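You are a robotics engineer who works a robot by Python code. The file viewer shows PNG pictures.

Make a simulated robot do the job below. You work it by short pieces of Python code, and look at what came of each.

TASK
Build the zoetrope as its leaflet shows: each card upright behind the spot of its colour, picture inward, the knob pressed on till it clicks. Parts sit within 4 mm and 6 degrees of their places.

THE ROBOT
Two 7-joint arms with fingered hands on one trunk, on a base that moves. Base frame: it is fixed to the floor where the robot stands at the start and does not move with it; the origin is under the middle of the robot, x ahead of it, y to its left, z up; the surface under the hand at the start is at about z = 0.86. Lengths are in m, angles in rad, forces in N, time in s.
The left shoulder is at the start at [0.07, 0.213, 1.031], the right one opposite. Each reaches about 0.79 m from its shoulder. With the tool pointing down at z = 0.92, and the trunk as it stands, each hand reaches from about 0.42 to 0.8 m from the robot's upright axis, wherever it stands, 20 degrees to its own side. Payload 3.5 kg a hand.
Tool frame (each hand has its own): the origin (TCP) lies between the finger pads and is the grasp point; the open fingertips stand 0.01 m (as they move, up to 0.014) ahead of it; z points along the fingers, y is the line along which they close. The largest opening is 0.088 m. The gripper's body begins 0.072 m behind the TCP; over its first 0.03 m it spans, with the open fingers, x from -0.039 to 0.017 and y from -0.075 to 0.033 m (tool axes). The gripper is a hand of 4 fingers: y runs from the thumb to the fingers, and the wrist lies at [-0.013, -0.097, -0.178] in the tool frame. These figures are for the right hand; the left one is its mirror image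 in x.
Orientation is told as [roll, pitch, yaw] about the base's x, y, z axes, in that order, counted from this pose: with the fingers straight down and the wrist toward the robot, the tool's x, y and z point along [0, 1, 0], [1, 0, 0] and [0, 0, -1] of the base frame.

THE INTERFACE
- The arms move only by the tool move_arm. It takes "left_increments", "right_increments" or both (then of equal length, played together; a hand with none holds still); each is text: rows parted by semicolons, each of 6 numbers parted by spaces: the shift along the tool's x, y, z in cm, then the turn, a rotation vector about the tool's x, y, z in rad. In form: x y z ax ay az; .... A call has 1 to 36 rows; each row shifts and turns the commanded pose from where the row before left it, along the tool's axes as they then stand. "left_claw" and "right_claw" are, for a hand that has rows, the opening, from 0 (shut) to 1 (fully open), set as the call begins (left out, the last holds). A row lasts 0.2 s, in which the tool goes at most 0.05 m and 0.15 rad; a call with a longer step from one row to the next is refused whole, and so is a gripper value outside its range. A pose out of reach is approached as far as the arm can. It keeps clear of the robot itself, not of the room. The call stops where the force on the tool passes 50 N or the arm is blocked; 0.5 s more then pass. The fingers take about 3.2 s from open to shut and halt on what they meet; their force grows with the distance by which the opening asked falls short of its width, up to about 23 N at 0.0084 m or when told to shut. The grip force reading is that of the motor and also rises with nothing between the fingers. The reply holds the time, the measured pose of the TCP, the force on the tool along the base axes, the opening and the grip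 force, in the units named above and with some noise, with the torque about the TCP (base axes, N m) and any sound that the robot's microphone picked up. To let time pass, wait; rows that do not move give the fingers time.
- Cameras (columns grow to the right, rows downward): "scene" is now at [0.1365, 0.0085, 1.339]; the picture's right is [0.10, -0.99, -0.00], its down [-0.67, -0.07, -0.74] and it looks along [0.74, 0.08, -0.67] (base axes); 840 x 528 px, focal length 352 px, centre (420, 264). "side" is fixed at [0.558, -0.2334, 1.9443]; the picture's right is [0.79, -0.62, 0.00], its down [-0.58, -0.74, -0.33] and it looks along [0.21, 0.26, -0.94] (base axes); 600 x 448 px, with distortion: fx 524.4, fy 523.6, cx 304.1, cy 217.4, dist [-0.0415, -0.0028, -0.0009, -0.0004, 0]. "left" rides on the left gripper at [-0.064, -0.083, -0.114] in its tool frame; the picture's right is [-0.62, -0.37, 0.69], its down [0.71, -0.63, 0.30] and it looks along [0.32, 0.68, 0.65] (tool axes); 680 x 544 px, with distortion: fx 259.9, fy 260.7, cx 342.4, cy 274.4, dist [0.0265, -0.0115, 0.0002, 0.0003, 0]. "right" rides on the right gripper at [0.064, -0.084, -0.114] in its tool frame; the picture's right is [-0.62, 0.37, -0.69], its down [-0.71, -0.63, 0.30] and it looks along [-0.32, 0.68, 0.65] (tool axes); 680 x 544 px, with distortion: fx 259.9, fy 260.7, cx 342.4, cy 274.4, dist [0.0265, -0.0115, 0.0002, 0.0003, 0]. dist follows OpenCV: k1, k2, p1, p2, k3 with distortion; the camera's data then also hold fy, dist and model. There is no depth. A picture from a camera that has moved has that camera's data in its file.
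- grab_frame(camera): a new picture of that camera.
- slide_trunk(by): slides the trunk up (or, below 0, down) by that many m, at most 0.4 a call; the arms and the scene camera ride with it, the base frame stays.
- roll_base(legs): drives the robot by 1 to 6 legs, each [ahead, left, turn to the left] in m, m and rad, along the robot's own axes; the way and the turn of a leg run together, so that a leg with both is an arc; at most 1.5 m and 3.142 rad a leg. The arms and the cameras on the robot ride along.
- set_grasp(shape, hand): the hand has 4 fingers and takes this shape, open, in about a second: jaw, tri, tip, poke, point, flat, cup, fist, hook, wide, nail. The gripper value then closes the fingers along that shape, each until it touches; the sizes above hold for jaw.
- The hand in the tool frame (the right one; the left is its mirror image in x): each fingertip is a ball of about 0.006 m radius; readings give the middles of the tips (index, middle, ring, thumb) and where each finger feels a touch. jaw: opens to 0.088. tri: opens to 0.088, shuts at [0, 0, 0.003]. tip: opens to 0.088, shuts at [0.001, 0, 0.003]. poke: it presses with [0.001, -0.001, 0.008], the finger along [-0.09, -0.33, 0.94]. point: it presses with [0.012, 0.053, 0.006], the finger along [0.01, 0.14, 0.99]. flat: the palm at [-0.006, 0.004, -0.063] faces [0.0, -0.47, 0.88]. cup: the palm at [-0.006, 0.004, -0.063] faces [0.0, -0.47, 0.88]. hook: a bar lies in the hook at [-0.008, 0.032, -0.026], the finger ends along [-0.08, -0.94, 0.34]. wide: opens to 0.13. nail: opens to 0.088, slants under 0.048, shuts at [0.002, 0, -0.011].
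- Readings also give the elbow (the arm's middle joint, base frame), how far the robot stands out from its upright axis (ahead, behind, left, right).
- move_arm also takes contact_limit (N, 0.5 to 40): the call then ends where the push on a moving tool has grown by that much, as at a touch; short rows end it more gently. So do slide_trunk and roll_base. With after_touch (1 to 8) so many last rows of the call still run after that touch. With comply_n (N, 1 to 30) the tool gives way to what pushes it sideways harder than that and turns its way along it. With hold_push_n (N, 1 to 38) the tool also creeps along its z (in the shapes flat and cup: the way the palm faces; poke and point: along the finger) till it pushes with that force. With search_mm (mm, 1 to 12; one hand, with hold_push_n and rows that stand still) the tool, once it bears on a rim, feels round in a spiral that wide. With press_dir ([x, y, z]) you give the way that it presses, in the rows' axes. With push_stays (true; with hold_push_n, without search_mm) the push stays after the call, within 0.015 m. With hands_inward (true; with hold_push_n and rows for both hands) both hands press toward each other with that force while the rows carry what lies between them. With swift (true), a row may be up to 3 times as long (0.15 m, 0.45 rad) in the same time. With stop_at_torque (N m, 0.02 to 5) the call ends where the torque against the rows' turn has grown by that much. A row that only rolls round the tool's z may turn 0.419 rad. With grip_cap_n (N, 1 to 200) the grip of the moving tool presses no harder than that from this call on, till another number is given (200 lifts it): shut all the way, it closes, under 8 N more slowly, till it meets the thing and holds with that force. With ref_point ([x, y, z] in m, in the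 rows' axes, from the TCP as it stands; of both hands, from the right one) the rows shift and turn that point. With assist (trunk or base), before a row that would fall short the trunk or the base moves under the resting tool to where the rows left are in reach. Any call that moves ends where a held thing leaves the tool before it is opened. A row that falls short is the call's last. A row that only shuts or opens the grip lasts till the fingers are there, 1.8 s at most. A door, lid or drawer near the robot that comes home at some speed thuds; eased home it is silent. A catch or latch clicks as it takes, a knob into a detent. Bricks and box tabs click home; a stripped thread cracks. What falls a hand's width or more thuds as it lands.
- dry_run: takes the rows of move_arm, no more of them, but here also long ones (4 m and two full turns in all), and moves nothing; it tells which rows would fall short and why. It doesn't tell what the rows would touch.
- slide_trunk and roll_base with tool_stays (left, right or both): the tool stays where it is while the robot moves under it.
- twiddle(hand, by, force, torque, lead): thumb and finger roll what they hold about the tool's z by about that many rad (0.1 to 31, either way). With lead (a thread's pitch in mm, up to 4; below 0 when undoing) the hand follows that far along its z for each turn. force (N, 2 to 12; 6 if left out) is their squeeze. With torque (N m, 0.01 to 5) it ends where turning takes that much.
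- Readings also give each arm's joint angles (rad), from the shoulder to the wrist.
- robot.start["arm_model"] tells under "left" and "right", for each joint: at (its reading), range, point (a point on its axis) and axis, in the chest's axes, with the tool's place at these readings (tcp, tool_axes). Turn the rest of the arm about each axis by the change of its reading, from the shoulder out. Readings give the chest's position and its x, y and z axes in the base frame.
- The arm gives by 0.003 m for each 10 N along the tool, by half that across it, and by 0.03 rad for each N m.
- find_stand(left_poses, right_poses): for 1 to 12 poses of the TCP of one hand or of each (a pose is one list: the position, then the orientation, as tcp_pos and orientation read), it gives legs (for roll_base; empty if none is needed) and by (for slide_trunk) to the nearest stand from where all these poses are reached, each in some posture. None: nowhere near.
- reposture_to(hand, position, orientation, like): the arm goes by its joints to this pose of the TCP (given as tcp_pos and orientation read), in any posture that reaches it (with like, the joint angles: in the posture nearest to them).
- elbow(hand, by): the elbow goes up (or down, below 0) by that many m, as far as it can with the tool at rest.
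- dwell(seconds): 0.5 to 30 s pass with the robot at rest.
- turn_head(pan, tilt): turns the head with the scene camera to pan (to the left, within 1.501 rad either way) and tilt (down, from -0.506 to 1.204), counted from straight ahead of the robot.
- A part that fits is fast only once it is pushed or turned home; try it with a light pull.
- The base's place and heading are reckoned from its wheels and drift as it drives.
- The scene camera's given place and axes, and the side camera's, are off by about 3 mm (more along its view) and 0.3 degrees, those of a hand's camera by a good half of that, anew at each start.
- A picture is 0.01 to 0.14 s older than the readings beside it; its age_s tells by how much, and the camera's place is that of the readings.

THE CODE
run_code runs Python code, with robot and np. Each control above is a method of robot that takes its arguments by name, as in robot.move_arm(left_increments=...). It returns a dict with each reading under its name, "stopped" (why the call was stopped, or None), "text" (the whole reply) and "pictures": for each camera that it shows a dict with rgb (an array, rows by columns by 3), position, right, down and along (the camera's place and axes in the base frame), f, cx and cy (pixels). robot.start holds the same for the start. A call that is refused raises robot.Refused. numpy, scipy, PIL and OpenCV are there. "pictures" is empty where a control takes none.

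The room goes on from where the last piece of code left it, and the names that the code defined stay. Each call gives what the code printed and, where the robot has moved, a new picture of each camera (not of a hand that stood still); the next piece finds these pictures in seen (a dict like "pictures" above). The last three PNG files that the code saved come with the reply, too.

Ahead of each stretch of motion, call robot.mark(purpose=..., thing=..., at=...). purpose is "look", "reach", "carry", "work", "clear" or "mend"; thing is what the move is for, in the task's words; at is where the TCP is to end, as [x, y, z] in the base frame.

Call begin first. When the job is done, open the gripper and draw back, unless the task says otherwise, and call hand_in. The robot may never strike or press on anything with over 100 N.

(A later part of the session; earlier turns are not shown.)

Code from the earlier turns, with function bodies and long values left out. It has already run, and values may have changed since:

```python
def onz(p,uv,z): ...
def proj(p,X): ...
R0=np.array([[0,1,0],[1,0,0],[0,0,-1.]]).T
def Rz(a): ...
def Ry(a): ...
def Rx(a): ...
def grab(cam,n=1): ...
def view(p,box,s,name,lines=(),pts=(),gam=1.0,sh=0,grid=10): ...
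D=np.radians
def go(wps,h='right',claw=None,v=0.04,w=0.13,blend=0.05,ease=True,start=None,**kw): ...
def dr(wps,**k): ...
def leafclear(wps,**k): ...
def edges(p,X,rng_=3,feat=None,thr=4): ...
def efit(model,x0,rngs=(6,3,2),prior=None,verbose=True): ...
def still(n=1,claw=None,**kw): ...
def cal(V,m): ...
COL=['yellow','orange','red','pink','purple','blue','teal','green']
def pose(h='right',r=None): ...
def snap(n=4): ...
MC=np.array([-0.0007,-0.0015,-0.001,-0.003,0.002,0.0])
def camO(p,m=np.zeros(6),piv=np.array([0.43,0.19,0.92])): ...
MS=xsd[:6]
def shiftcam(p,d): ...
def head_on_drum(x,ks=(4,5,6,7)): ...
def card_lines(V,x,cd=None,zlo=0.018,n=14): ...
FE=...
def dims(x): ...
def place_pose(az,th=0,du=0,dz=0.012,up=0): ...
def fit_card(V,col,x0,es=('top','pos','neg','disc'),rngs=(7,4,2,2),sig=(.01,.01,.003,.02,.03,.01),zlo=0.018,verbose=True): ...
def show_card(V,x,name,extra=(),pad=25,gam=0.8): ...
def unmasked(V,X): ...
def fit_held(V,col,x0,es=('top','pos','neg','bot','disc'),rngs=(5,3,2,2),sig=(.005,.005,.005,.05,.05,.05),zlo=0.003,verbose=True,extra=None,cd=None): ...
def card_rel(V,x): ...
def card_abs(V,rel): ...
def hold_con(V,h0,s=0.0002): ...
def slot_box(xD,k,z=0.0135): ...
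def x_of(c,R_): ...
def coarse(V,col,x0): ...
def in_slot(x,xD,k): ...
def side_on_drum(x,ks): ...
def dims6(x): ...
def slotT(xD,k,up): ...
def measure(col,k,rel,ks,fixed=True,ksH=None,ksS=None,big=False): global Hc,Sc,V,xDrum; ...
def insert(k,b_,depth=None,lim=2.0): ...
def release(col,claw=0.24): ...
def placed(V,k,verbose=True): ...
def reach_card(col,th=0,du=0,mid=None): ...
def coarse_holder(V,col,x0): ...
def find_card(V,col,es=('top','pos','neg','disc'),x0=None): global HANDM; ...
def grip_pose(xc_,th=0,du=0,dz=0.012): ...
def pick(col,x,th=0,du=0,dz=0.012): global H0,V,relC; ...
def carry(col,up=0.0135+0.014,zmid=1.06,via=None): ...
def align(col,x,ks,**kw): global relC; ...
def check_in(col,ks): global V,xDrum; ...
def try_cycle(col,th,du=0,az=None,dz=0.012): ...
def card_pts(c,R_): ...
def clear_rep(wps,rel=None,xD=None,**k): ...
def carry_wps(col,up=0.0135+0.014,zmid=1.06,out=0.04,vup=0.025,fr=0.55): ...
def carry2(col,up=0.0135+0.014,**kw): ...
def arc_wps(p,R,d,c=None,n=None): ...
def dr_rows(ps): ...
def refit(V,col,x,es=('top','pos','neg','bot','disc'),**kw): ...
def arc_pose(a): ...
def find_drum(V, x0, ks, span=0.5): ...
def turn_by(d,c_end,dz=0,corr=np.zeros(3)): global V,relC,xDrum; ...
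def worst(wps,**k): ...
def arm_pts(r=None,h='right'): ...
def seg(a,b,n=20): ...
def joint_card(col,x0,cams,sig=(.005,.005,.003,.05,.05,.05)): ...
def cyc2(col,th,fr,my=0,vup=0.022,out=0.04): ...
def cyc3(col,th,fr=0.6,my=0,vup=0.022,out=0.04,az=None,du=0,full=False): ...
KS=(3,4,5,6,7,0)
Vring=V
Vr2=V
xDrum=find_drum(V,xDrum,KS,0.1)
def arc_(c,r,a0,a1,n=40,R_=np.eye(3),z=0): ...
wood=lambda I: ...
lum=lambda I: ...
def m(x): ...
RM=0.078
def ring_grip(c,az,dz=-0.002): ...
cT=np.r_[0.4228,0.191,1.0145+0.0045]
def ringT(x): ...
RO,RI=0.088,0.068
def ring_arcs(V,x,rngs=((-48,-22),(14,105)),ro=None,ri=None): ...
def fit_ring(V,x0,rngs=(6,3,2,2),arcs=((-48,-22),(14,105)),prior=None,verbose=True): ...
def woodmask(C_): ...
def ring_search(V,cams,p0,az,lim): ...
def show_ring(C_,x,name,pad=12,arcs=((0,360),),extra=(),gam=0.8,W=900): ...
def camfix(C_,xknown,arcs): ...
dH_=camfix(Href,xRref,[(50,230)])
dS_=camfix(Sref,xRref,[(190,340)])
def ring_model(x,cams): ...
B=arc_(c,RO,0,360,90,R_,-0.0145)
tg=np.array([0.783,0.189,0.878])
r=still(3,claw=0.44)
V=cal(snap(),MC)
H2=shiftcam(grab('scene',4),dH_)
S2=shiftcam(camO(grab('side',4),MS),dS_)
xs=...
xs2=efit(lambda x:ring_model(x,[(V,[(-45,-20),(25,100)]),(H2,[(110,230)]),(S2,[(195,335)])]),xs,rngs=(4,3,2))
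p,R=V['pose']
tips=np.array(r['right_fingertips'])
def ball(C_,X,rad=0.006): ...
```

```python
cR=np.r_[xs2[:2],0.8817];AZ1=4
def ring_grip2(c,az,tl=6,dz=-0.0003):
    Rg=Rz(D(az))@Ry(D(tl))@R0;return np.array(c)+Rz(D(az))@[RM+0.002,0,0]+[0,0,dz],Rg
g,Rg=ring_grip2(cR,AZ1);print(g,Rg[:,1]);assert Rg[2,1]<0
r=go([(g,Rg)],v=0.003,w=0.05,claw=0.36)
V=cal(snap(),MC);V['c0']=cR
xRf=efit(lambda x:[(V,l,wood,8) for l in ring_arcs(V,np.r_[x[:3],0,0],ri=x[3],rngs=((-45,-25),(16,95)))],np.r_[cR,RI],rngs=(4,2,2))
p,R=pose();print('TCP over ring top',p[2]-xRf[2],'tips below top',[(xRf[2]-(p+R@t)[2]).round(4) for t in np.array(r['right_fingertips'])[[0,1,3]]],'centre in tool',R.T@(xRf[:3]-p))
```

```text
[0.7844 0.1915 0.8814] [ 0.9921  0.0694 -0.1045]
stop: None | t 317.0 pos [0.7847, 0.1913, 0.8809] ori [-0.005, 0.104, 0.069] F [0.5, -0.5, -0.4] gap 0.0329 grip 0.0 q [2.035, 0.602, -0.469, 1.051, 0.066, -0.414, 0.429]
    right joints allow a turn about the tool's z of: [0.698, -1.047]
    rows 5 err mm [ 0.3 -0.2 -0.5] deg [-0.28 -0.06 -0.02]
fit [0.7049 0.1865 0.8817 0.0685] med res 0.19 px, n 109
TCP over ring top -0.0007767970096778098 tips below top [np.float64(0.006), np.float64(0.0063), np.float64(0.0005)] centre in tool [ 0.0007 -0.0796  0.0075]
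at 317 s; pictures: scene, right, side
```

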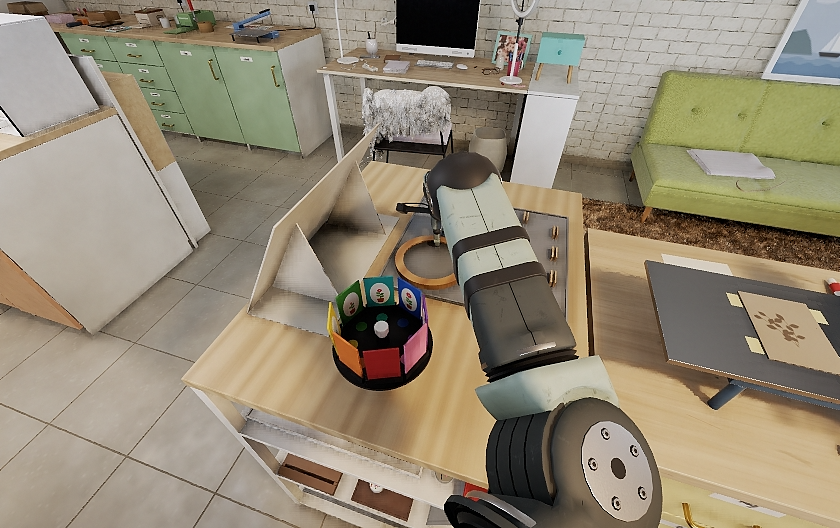

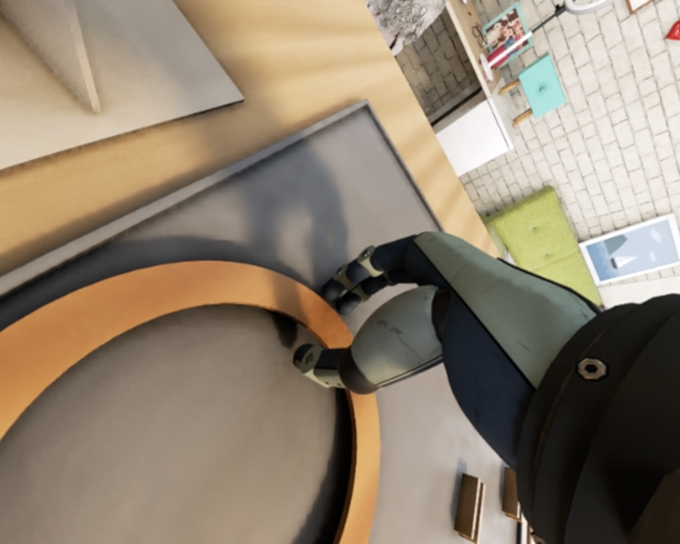

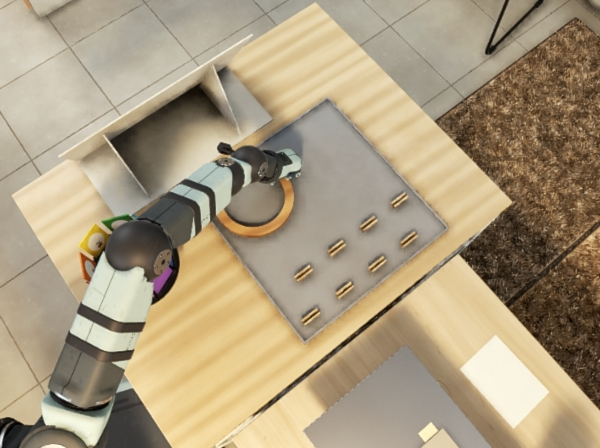

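```python
Vref=V;xRref=np.r_[xRf[:3],0,0];Href=grab('scene',4);Sref=camO(grab('side',4),MS);dH_=camfix(Href,xRref,[(50,230)]);dS_=camfix(Sref,xRref,[(190,335)])
r=still(3,claw=0.13,grip_cap_n=7);print(r['right_fingertips'])
def meas_ring(x0,cams_arcs=([(-45,-25),(25,95)],[(100,230)],[(195,330)]),rngs=(6,4,2,2)):
    global V,H2,S2
    V=cal(snap(),MC);H2=shiftcam(grab('scene',4),dH_);S2=shiftcam(camO(grab('side',4),MS),dS_)
    return efit(lambda x:ring_model(x,list(zip((V,H2,S2),cams_arcs))),x0,rngs=rngs)
xb=meas_ring(xRref);print((xb-xRref)*1e3)
view(V,(260,250,400,390),6.5,'a.png',gam=0.55)
```

```text
fit [ 0.0015 -0.0012] med res 0.11 px, n 95
fit [0.0002 0.0008] med res 0.24 px, n 100
stop: None | t 318.7 pos [0.7848, 0.1913, 0.8809] ori [-0.003, 0.103, 0.069] F [1.0, -1.3, -0.2] gap 0.0162 grip 6.7 q [2.035, 0.602, -0.469, 1.052, 0.066, -0.412, 0.429]
    right_mean force: [0.04, -0.13, -0.06]
    right_touch: [[0.0061, 0.0085, 0.0032], [-0.007, 0.0083, 0.0041], -, [-0.0001, -0.01, 0.0026]]
    right joints allow a turn about the tool's z of: [0.698, -1.047]
[[0.0072, 0.013, 0.0034], [-0.007, 0.0125, 0.0032], [-0.0208, -0.0063, -0.0516], [0.0, -0.0136, 0.0021]]
fit [ 0.7046  0.1865  0.8816 -0.002  -0.0027] med res 0.16 px, n 221
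[-0.2801  0.0563 -0.0383 -1.9997 -2.7411]
at 319 s; pictures: scene, right, side, a.png
```

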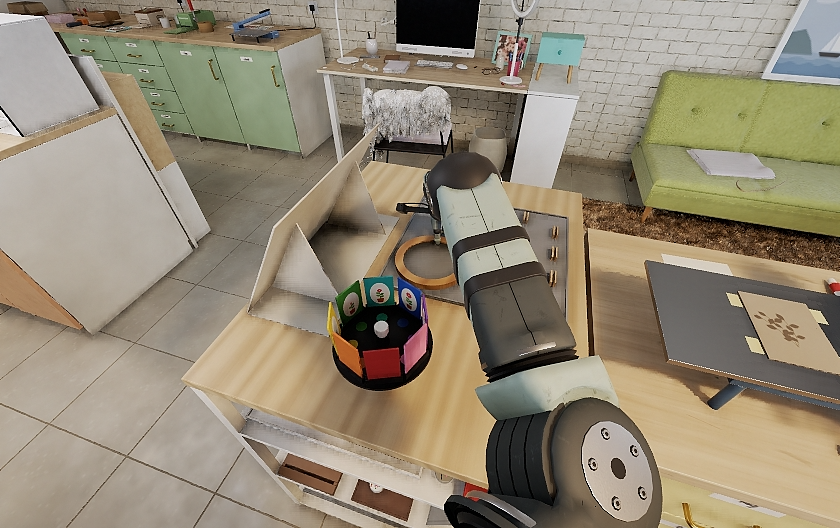

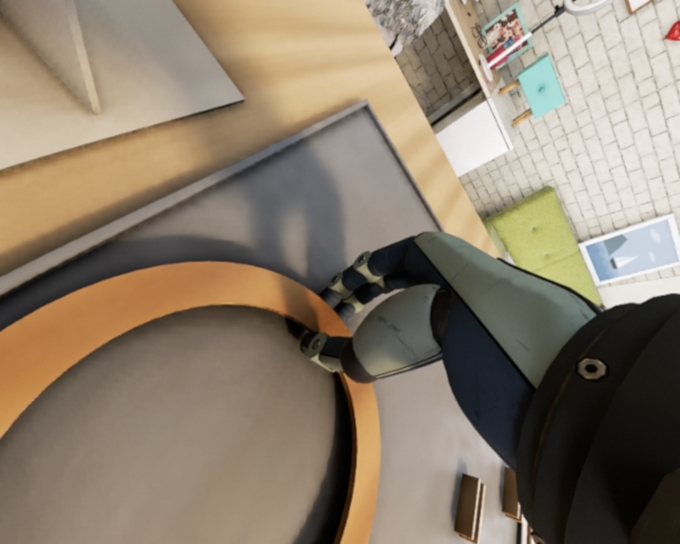

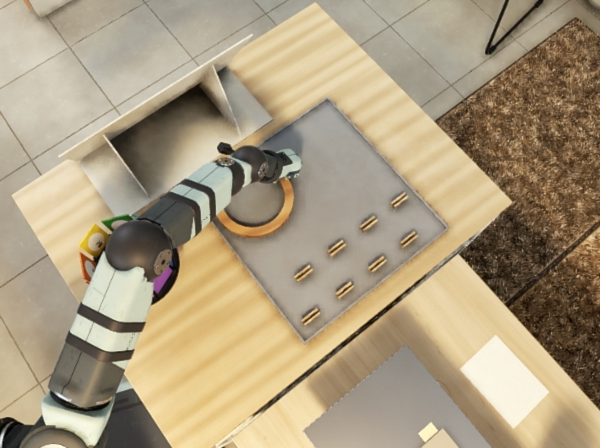

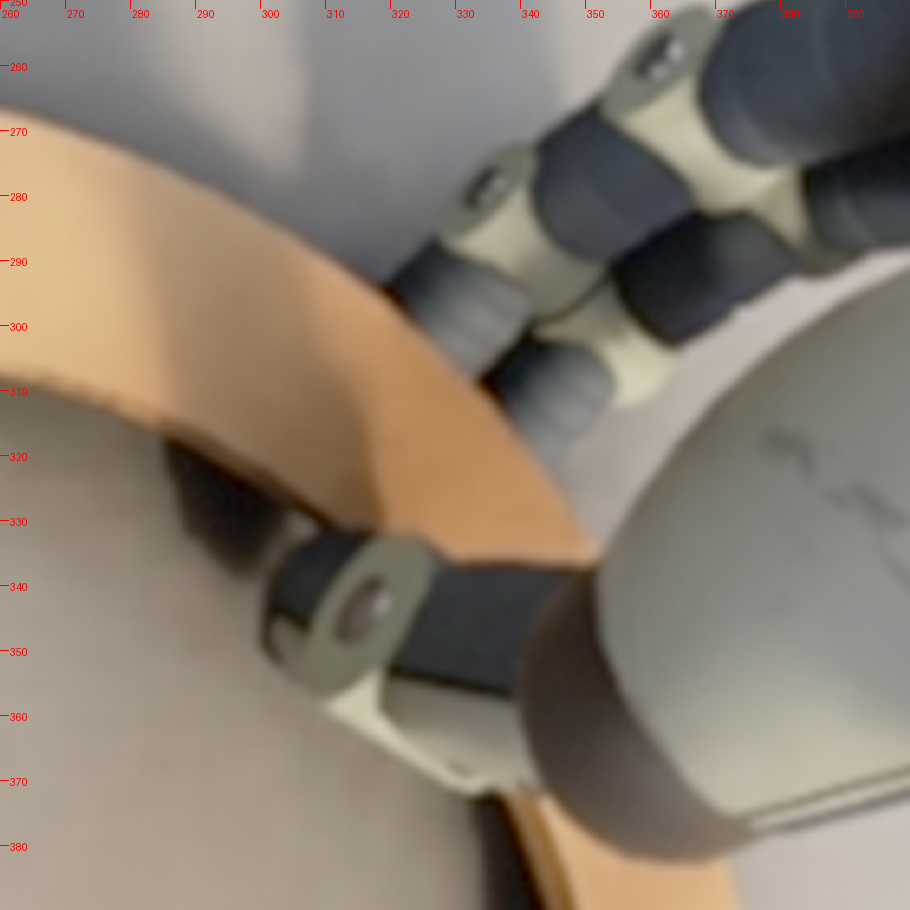

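```python
robot.mark(purpose='carry',thing='ring',at=ring_grip2(cT,68)[0].tolist())
p,R=pose();r=go([(p+[0,0,0.025],R)],v=0.007);print(r['right_fingertips'])
V=cal(snap(),MC);H2=shiftcam(grab('scene',4),dH_);S2=shiftcam(camO(grab('side',4),MS),dS_)
p,R=pose();xs=ring_search(V,[(H2,[(100,230)]),(S2,[(195,330)])],p,D(4),[(-0.2,0.1),(-0.08,0.08),(-0.006,0.003),(-0.006,0.006),(-0.026,0.006)])
xb=meas_ring(xs);print('tilt deg',np.degrees(xb[3:]));c,R_=ringT(xb);print('lowest',arc_(c,RO,0,360,90,R_,-0.0145)[:,2].min())
show_ring(V,xb,'a.png',arcs=((-50,-10),(22,100)));show_ring(H2,xb,'b.png',W=600)
```

```text
stop: None | t 320.4 pos [0.7842, 0.1902, 0.9067] ori [-0.005, 0.1, 0.068] F [0.5, 0.3, 0.2] gap 0.0161 grip 7.2 q [2.105, 0.586, -0.501, 1.075, 0.073, -0.443, 0.41]
    right_touch: [[0.0061, 0.0093, 0.0025], [-0.0058, 0.0078, 0.0048], -, [0.0, -0.0096, 0.0022]]
    right joints allow a turn about the tool's z of: [0.698, -1.047]
    rows 6 err mm [-0.6 -1.1  0.8] deg [-0.1  -0.18 -0.05]
[[0.0072, 0.013, 0.0034], [-0.007, 0.0125, 0.0032], [-0.0212, -0.0034, -0.0556], [0.0011, -0.0141, 0.0025]]
search [-0.1126  0.0656 -0.0053  0.003   0.0055] -31.750782012939453
fit [ 0.704   0.1878  0.9029  0.0073 -0.0398] med res 0.30 px, n 208
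tilt deg [ 0.4202 -2.2799]
lowest 0.8848777177479713
at 320 s; pictures: scene, right, side, a.png, b.png
```

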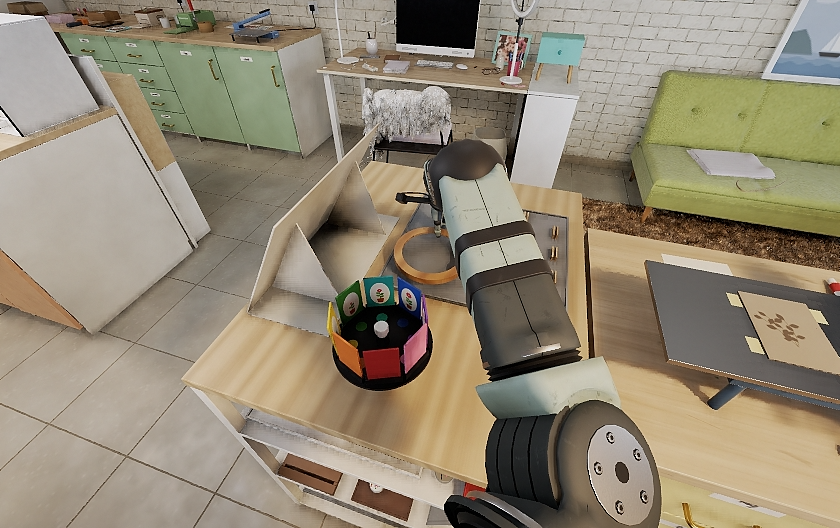

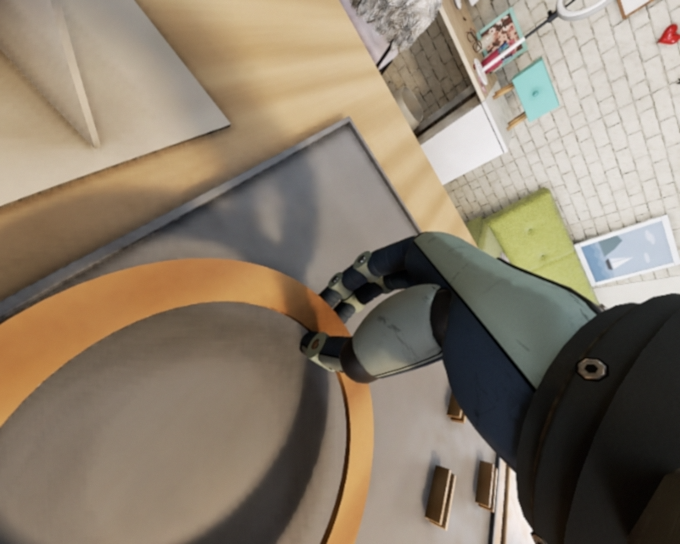

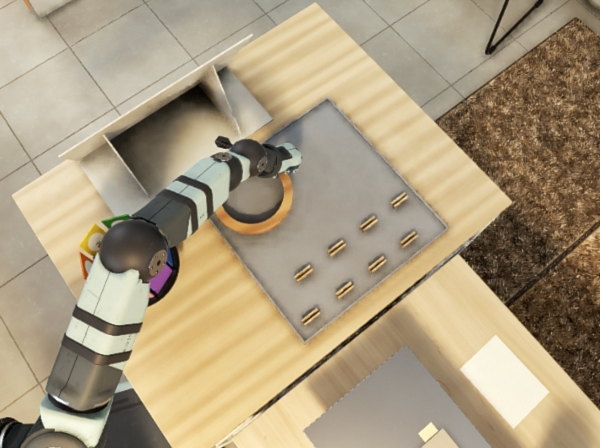

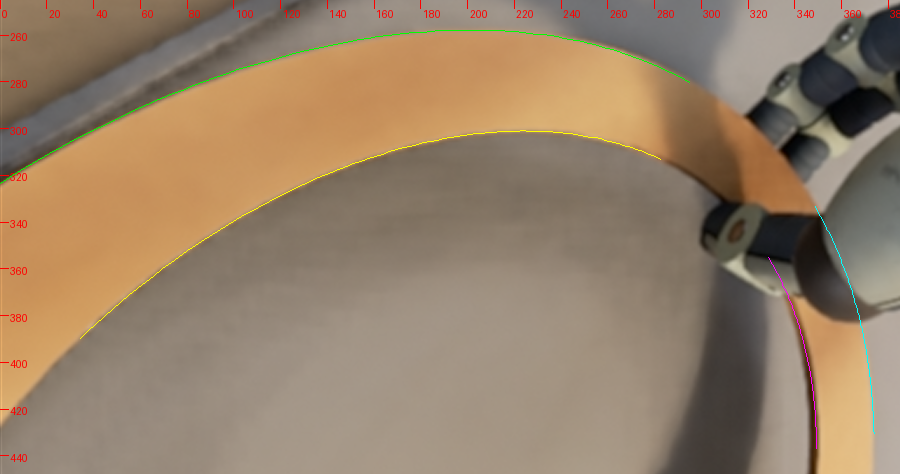

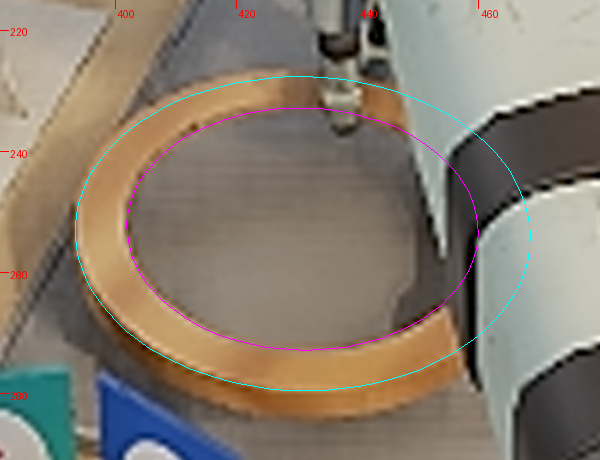

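```python
def ring_rel(x,pR=None):
    p,R=pR or pose();c,R_=ringT(x);return R.T@(c-p),R.T@R_[:,2]
def ring_abs(rel,pR=None):
    p,R=pR or pose();n=R@rel[1];return np.r_[p+R@rel[0],np.arctan2(-n[1],n[2]),np.arcsin(n[0])]
def ring_hand(rel,c,az,n=(0,0,1.)):
    # hand pose that puts the ring's centre at c, normal n, tool y at azimuth az
    def fr(z,y): z=np.array(z,float)/np.linalg.norm(z);y=y-z*(y@z);y/=np.linalg.norm(y);return np.c_[np.cross(y,z),y,z]
    Rt=fr(n,np.array([np.cos(D(az)),np.sin(D(az)),0]))@fr(rel[1],np.array([0,1.,0])).T;return np.array(c)-Rt@rel[0],Rt
relR=ring_rel(xb);V1=V;print(relR)
w1=[ring_hand(relR,[0.695,0.188,0.98],12),ring_hand(relR,[0.635,0.19,1.062],30)]
w2=[ring_hand(relR,[0.53,0.19,1.066],52),ring_hand(relR,[0.4228,0.191,1.064],66),ring_hand(relR,[0.4228,0.191,1.0185],66)]
t_=dr(w1+w2);print(t_,leafclear(w1+w2));assert t_.startswith('every')
r=go(w1,v=0.022,w=0.08)
def hand_edges(Va,Vb):
    # shift of the ring's edges between two hand pictures
    xa=ring_abs(relR,Va['pose']);xb_=ring_abs(relR,Vb['pose']);o=[]
    for Vv,xx in ((Va,xa),(Vb,xb_)):
        az=np.degrees(np.arctan2(*Vv['pose'][1][1::-1,1]));c,R_=ringT(xx);row=[]
        for a0,a1 in ((-50,-35),(20,35),(50,65),(80,92)):
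            l=arc_(c,RO,az+a0,az+a1,10,R_);pt,n,ok=edges(Vv,l,8,wood);row.append(np.median(((pt-proj(Vv,l))*n).sum(1)).round(2))
        o.append(row)
    return np.array(o)
V=cal(snap(),MC);print(hand_edges(V1,V))
H2=shiftcam(grab('scene',4),dH_);S2=shiftcam(camO(grab('side',4),MS),dS_);x0=ring_abs(relR);show_ring(H2,x0,'a.png',W=600);show_ring(S2,x0,'b.png',W=600)
```

```text
(array([ 0.0032, -0.0794,  0.0117]), array([-0.0096, -0.1397, -0.9901]))
every row is in reach 0.02051014241945537
stop: None | t 322.9 pos [0.7068, 0.2271, 1.0612] ori [-0.008, 0.141, 0.523] F [-0.3, -0.1, -0.5] gap 0.0167 grip 7.1 q [2.55, 0.38, -0.644, 1.323, -0.106, -0.621, 0.072]
    right_touch: [[0.0062, 0.009, 0.0042], [-0.0074, 0.0076, 0.0032], -, [0.0005, -0.01, 0.0011]]
    right joints allow a turn about the tool's z of: [1.571, -1.222]
    rows 10 err mm [ 0.8 -0.4 -1.4] deg [ 0.06  0.09 -0.05]
[[ 0.29 -0.81  0.1   0.28]
 [-2.87  0.91  2.27  5.44]]
at 323 s; pictures: scene, right, side, a.png, b.png
```

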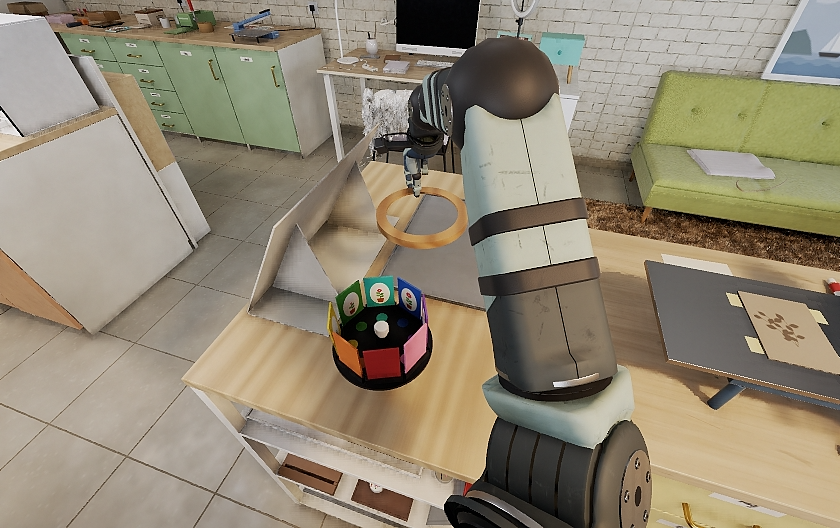

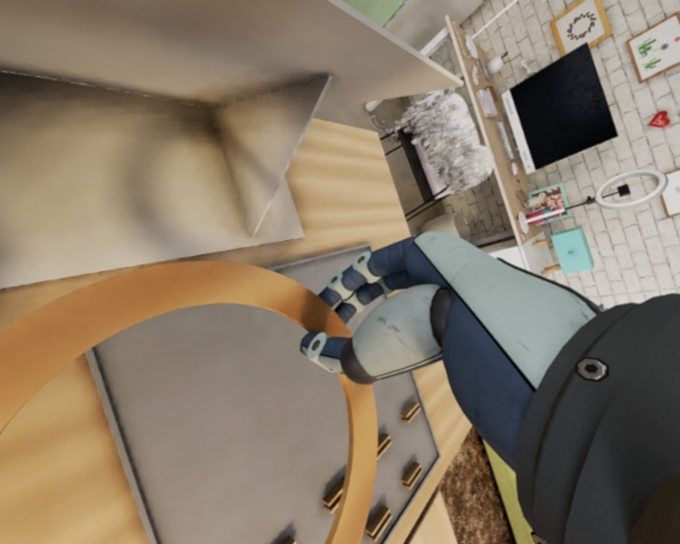

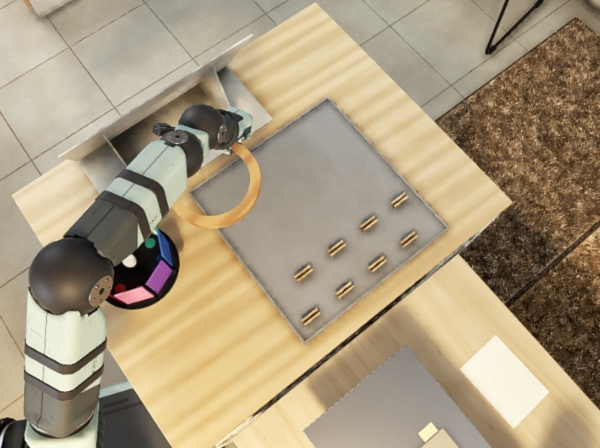

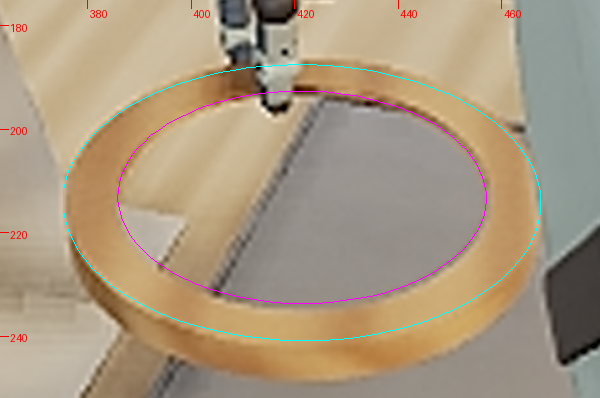

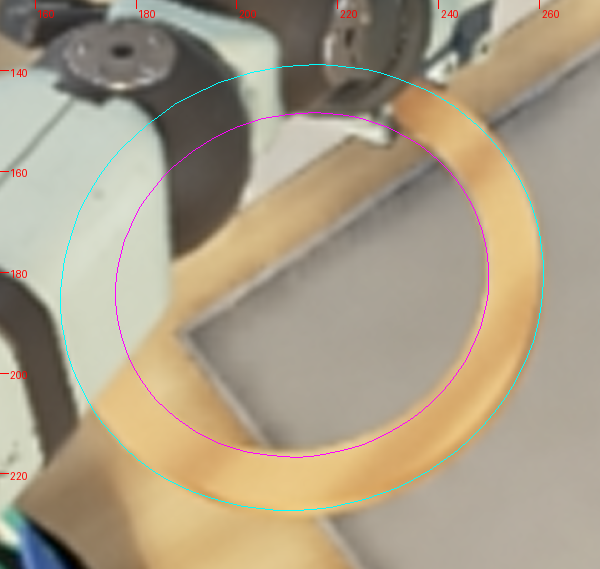

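```python
Hc=head_on_drum(xDrum,(5,6,7))
def card_x(k,u,dz=-0.0005):
    c_,R_=slotT(xDrum,k,dz);A=Rz(xDrum[3]+k*np.pi/4);return x_of(c_+A@[u[0],u[1],0],R_@Rx((u[0]-u[2])/0.09))
def fit_tops(cams,dz=-0.0005):
    U=[]
    for k in range(8):
        col=COL[k]
        def m(u):
            o=[]
            for C_,ks in cams:
                if k in ks:
                    L=card_lines(C_,card_x(k,u,dz),None,0.03,14);o+=[(C_,L[e_],FE[col]) for e_ in ('top','pos','neg')]
            return o
        U.append(efit(m,[0.002 if k==0 else 0,0,0],rngs=(3,2,1.5),prior=lambda u:0.5*u/[0.004,0.001,0.0005],verbose=False))
    return np.array(U)
for dz in (-0.0005,-0.002):
    U=fit_tops([(Hc,range(8))],dz);print(dz,(U*1e3).round(1).T)
for Vv in (Vring,Vr2):
    xk=xDrum.copy();xDrum=find_drum(Vv,xDrum,KS,0.05);U2=fit_tops([(Vv,range(8))],-0.002);xDrum=xk;print((U2*1e3).round(1).T[:,[3,4,6,7]])
L=[np.vstack([card_lines(Hc,card_x(k,U[k],-0.002),None,0.03)[e_][::s_] for e_,s_ in (('neg',-1),('top',1),('pos',1))]) for k in range(8)]
view(Hc,(320,268,440,395),7.5,'c.png',gam=0.7,lines=L)
```

```text
fit [ 0.     -0.0011] med res 0.11 px, n 47
-0.0005 [[ 3.9  0.8  2.   1.7  0.  -2.1 -3.1 -2.4]
 [ 2.7  2.3  0.4 -1.5 -0.  -1.  -0.3  0.9]
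 [-1.6  2.   0.1  0.   1.1 -0.  -0.  -0.1]]
-0.002 [[ 4.3  0.2  1.   0.9  0.2 -1.  -1.6 -1.2]
 [ 1.   1.6  0.2 -1.   0.1 -0.3 -0.3  0.3]
 [-0.7  4.   0.1  0.   1.   0.  -0.   0. ]]
fit [0.4224 0.1921 0.9242 2.0242 0.0051 0.002 ] med res 0.08 px, n 144
[[-0.9 -1.2 -1.  -0.9]
 [ 0.3  0.2  0.1 -0.3]
 [-0.2  0.1  0.5 -1.3]]
fit [0.4236 0.1928 0.9252 2.0037 0.0059 0.0015] med res 0.09 px, n 133
[[-1.5 -1.6 -1.  -0.7]
 [ 0.3  0.4  0.1 -1.7]
 [-0.1  0.1  0.1 -1.2]]
at 323 s; pictures: c.png
```

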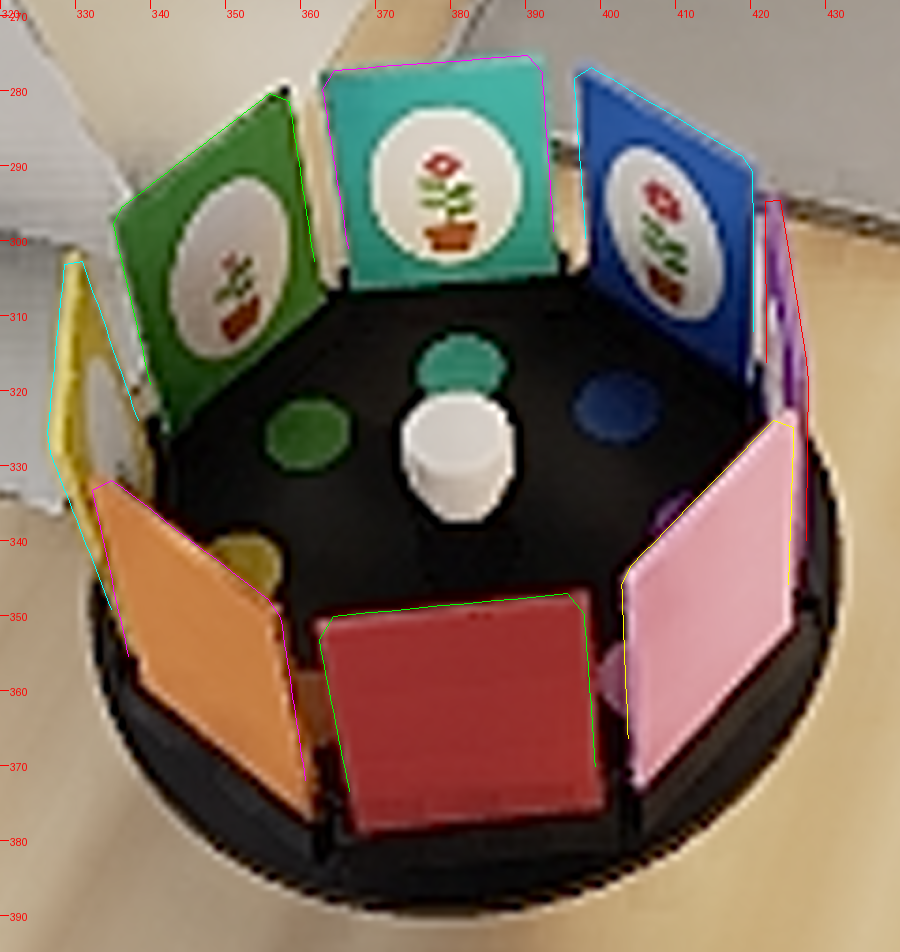

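```python
xb=efit(lambda x:[(C_,l,None,6) for C_,l,_,_ in ring_model(x,[(V,[(-15,5),(55,115)]),(H2,[(60,165),(235,360)]),(S2,[(200,360)])])],ring_abs(relR),rngs=(7,4,2,2));print(np.degrees(xb[3:]))
relR=ring_rel(xb);print(relR);assert np.abs(xb[3:]).max()<0.05
AZ2=62;cT=np.r_[np.array([0.4228,0.1905])+0.0012*np.array([np.cos(D(115)),np.sin(D(115))]),1.017]
w2=[ring_hand(relR,[0.53,0.18,1.064],44),ring_hand(relR,np.r_[cT[:2],1.064],AZ2),ring_hand(relR,np.r_[cT[:2],1.043],AZ2)]
t_=dr(w2+[ring_hand(relR,cT,AZ2)]);lc=leafclear(w2,blend=0.02);print(t_,lc);assert t_.startswith('every') and lc>0.018
r=go(w2,v=0.02,w=0.07,blend=0.02)
V=cal(snap(),MC);x0=ring_abs(relR)
H2=grab('scene',4);S2=camO(grab('side',4),MS);show_ring(H2,x0,'a.png',W=800,pad=25);show_ring(S2,x0,'b.png',W=800,pad=25)
```

```text
fit [ 0.6353  0.1889  1.0608 -0.0094 -0.0332] med res 0.38 px, n 286
[-0.5375 -1.9036]
(array([ 0.0027, -0.0802,  0.0118]), array([ 0.0168, -0.1643, -0.9863]))
every row is in reach 0.02562883459041559
stop: None | t 327.0 pos [0.4615, 0.2631, 1.0402] ori [0.011, 0.168, 1.083] F [0.1, 0.5, -0.2] gap 0.0163 grip 6.9 q [2.831, -0.014, -0.466, 2.065, -0.297, -0.316, -0.103]
    right_touch: [[0.005, 0.0083, 0.0038], [-0.0067, 0.0072, 0.004], -, [0.0005, -0.0096, 0.0014]]
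    right joints allow a turn about the tool's z of: [0.873, -1.745]
    rows 15 err mm [-1.4  1.3 -1.2] deg [-0.31 -0.22  0.11]
at 327 s; pictures: scene, right, side, a.png, b.png
```

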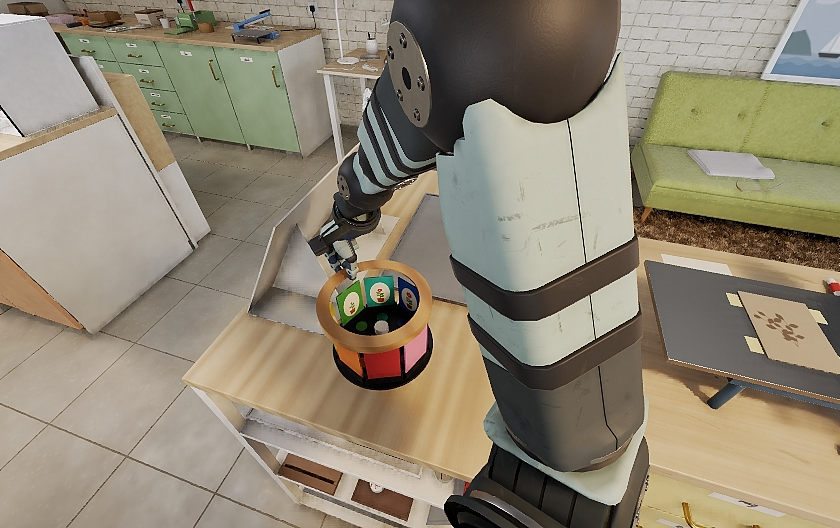

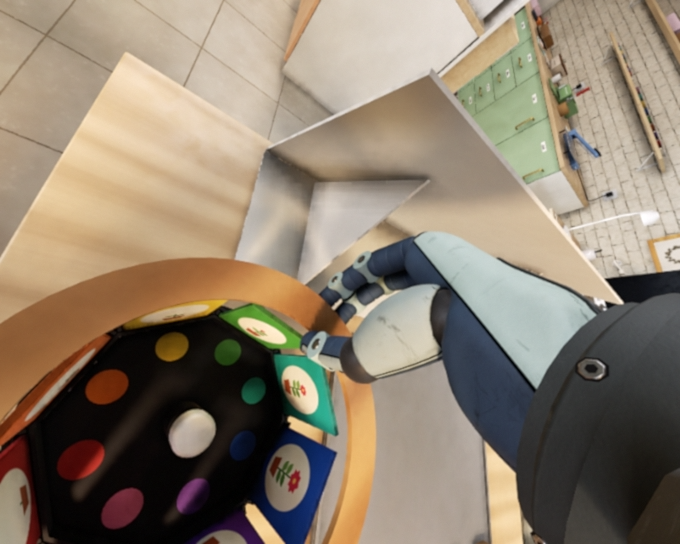

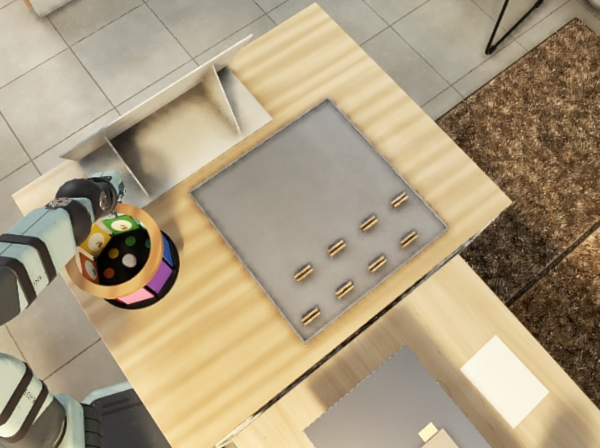

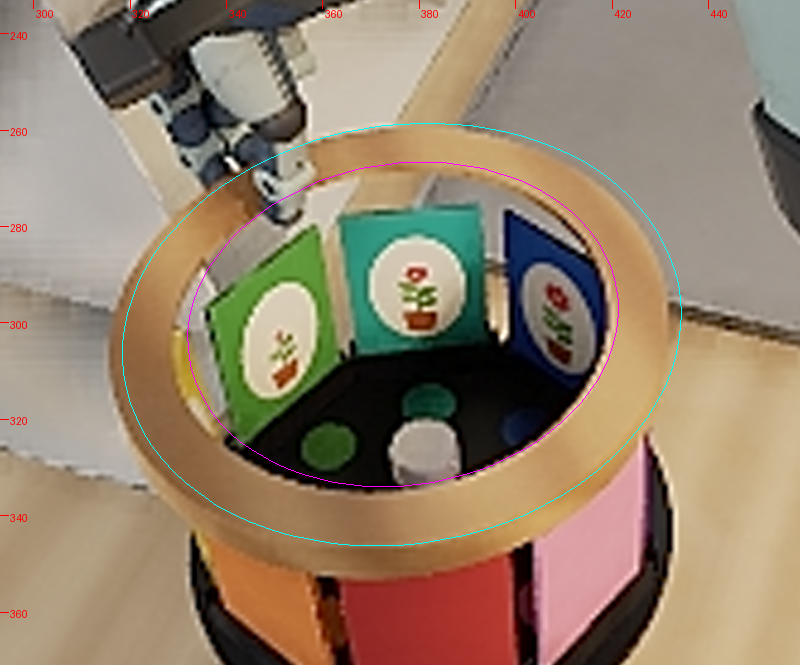

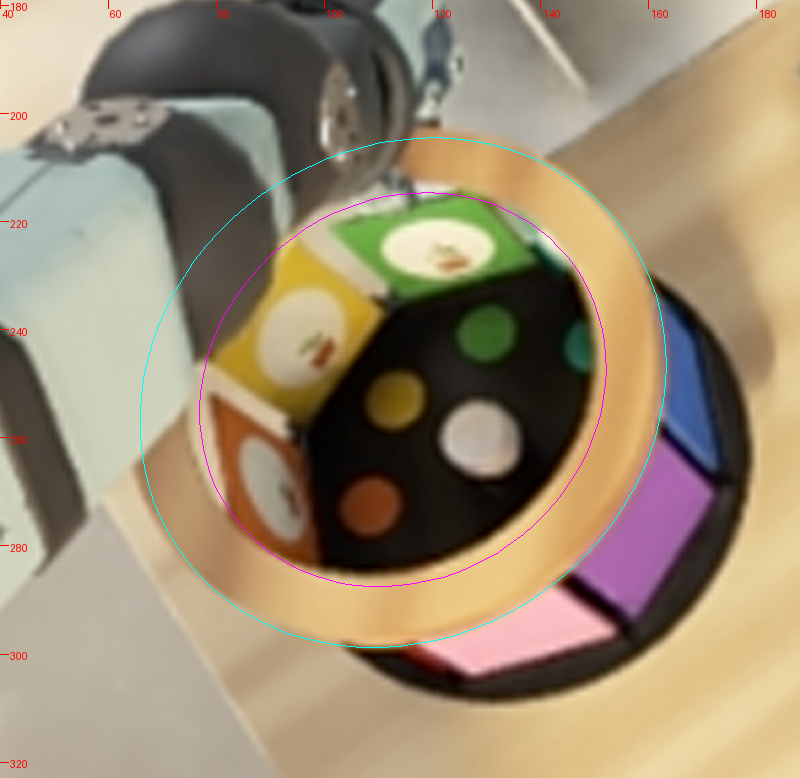

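```python
RH,RF=0.0145,0.004
def sil(C_,x,which,a0,a1,n=None,rh=None):
    c,R_=ringT(x);n=n or max(6,int((a1-a0)/3));am=D((a0+a1)/2);nn=R_@[np.cos(am),np.sin(am),0];r_=RO if which=='o' else RI;d=(C_['position']-c-r_*nn)@nn
    z=(-(rh or RH) if d>0 else 0) if which=='o' else (-RF if d<0 else 0);return arc_(c,r_,a0,a1,n,R_,z)
SV=[('o',-25,25),('o',80,150),('i',-25,25),('i',85,150)]
SH=[('o',-50,40),('o',80,100),('o',125,270),('i',125,270),('i',-10,45)]
SS=[('o',-150,-20),('o',30,70),('o',175,190),('i',-160,-10),('i',40,70)]
def reg_all():
    global V,H2,S2,xDrum
    V=cal(snap(),MC);xDrum=find_drum(V,xDrum,range(8),0.06)
    H2=head_on_drum(xDrum,(6,7));S2=side_on_drum(xDrum,(7,0,1))
def fit_sil(x0,rngs=(5,3,2,1.5),use=(1,1,1)):
    return efit(lambda x:[(C_,sil(C_,x,*s),None,6) for C_,S_,u in zip((V,H2,S2),(SV,SH,SS),use) if u for s in S_],x0,rngs=rngs)
def rep(x):
    print('ring vs drum axis mm',((x[:2]-xDrum[:2])*1e3).round(1),'top over drum floor',round((x[2]-xDrum[2])*1e3,1),'tilt deg',np.degrees(x[3:5]).round(2))
def show_sil(C_,x,S_,name,W=800,pad=12,gam=0.8):
    L=[sil(C_,x,*s) for s in S_];uv=proj(C_,np.vstack(L));lo=np.maximum(uv.min(0)-pad,0).astype(int);hi=np.minimum(uv.max(0)+pad,C_['rgb'].shape[1::-1]).astype(int)
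    view(C_,(lo[0],lo[1],hi[0],hi[1]),W/max(hi-lo),name,lines=L,gam=gam,grid=20)
reg_all();x0=ring_abs(relR);rep(x0)
xb=fit_sil(x0);rep(xb)
for use in ((1,1,0),(1,0,1),(0,1,1)): rep(fit_sil(xb,(2,1.5),use))
show_sil(V,xb,SV,'a.png',W=900);show_sil(H2,xb,SH,'b.png');show_sil(S2,xb,SS,'c.png',W=700)
```

```text
fit [0.4235 0.1902 0.9247 2.0013 0.0013 0.0043] med res 0.08 px, n 175
fit [ 0.0012 -0.0027] med res 0.12 px, n 32
fit [ 0.0007 -0.0027] med res 0.07 px, n 48
ring vs drum axis mm [-2.4  2.7] top over drum floor 117.3 tilt deg [-0.31 -0.22]
fit [ 0.4203  0.1946  1.0404 -0.0046 -0.0086] med res 0.34 px, n 308
ring vs drum axis mm [-3.2  4.4] top over drum floor 115.7 tilt deg [-0.26 -0.49]
fit [ 0.4202  0.1939  1.0409  0.007  -0.0043] med res 0.15 px, n 189
ring vs drum axis mm [-3.2  3.8] top over drum floor 116.2 tilt deg [ 0.4  -0.24]
fit [ 0.4207  0.1952  1.0414 -0.0379 -0.0032] med res 0.21 px, n 176
ring vs drum axis mm [-2.8  5. ] top over drum floor 116.7 tilt deg [-2.17 -0.19]
fit [ 0.4204  0.1955  1.0406 -0.0141 -0.0114] med res 0.31 px, n 253
ring vs drum axis mm [-3.   5.3] top over drum floor 115.8 tilt deg [-0.81 -0.65]
at 327 s; pictures: a.png, b.png, c.png
```

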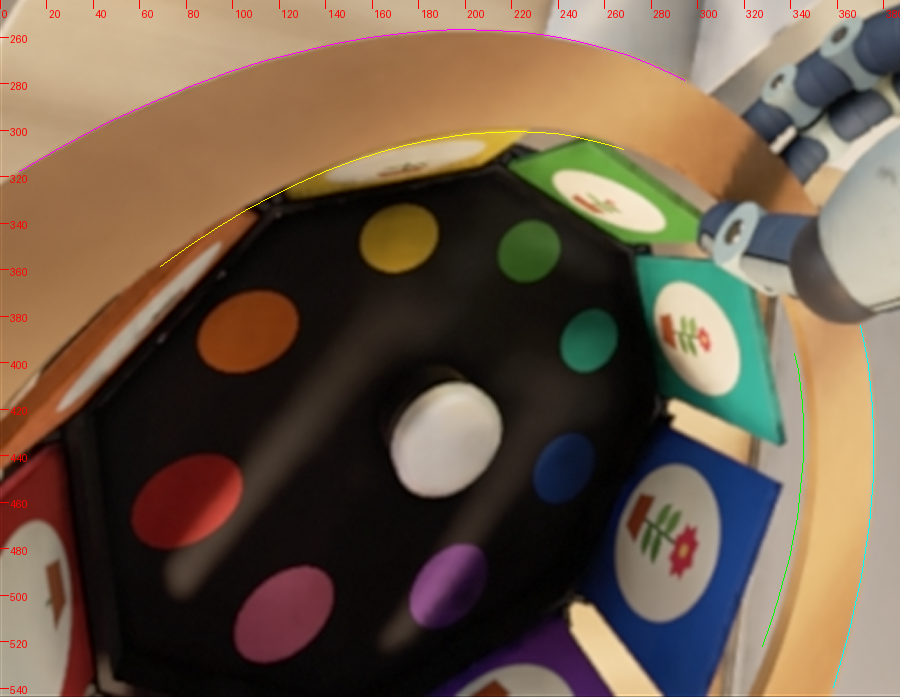

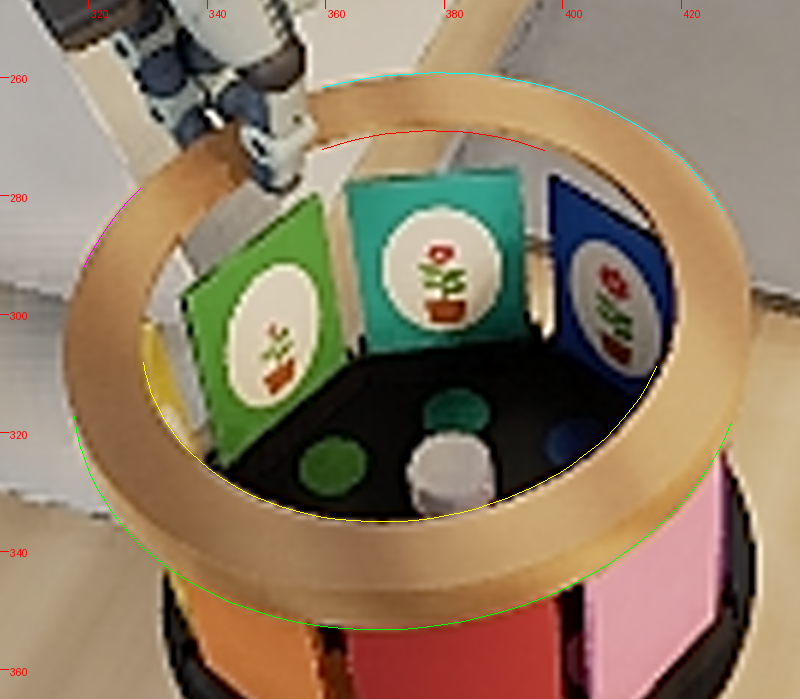

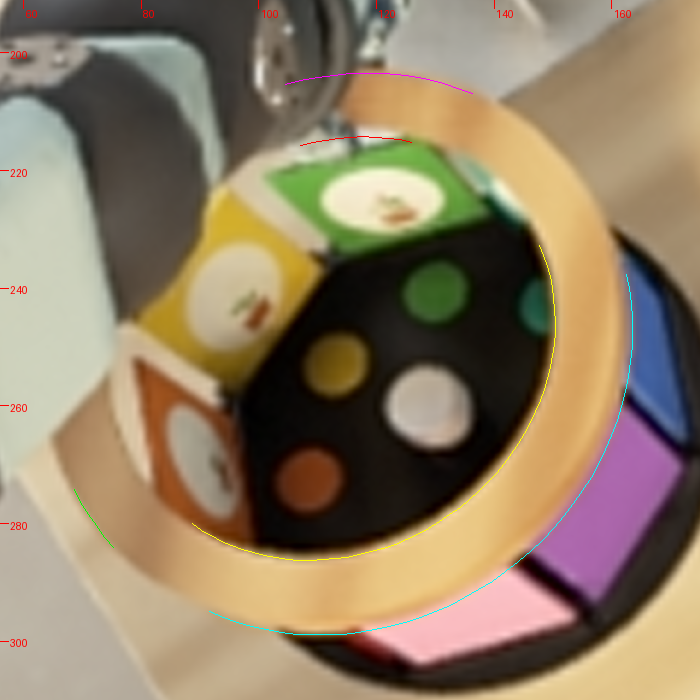

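```python
U=fit_tops([(V,(5,6,7)),(H2,(6,7)),(S2,(7,0,1))]+[(V,(2,3,4))],-0.002);print((U*1e3).round(1).T[:,[0,1,5,6,7]])
BIAS=0.0014*np.array([np.cos(D(115)),np.sin(D(115))])
p,R=pose();dxy=xDrum[:2]+BIAS-xb[:2];assert np.linalg.norm(dxy)<0.006
relR=ring_rel(xb)
r=go([(p+np.r_[dxy,-0.0085],R)],v=0.003)
reg_all();xb=fit_sil(ring_abs(relR));rep(xb)
for use in ((1,1,0),(0,1,1)): rep(fit_sil(xb,(2,1.5),use))
show_sil(H2,xb,SH,'b.png',W=700)
```

```text
[[ 0.5 -0.6 -1.2 -1.1 -0.9]
 [ 0.1 -0.1 -0.1  0.1 -0.5]
 [-0.  -0.2 -0.   1.5 -0. ]]
stop: None | t 328.4 pos [0.4644, 0.2591, 1.0327] ori [0.011, 0.168, 1.083] F [-0.7, 1.2, 0.5] gap 0.0169 grip 7.6 q [2.815, 0.0, -0.475, 2.077, -0.298, -0.286, -0.12]
    right_touch: [[0.006, 0.0089, 0.0038], [-0.0069, 0.0078, 0.0032], -, [-0.0007, -0.0097, 0.0005]]
    right joints allow a turn about the tool's z of: [0.873, -1.745]
    rows 5 err mm [ 0.3 -0.9  1. ] deg [-0.  0.  0.]
fit [0.4226 0.1897 0.9263 2.0019 0.     0.0042] med res 0.08 px, n 182
fit [ 0.0014 -0.0026] med res 0.10 px, n 32
fit [-0.0004 -0.0025] med res 0.06 px, n 48
fit [ 0.4258  0.1904  1.0331 -0.0267  0.0035] med res 0.38 px, n 300
ring vs drum axis mm [3.2 0.7] top over drum floor 106.8 tilt deg [-1.53  0.2 ]
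fit [0.4255 0.1887 1.0344 0.0009 0.0137] med res 0.17 px, n 183
ring vs drum axis mm [ 2.9 -1. ] top over drum floor 108.1 tilt deg [0.05 0.79]
fit [ 0.4257  0.1905  1.034  -0.019   0.0114] med res 0.33 px, n 248
ring vs drum axis mm [3.1 0.8] top over drum floor 107.7 tilt deg [-1.09  0.65]
at 328 s; pictures: scene, right, side, b.png
```

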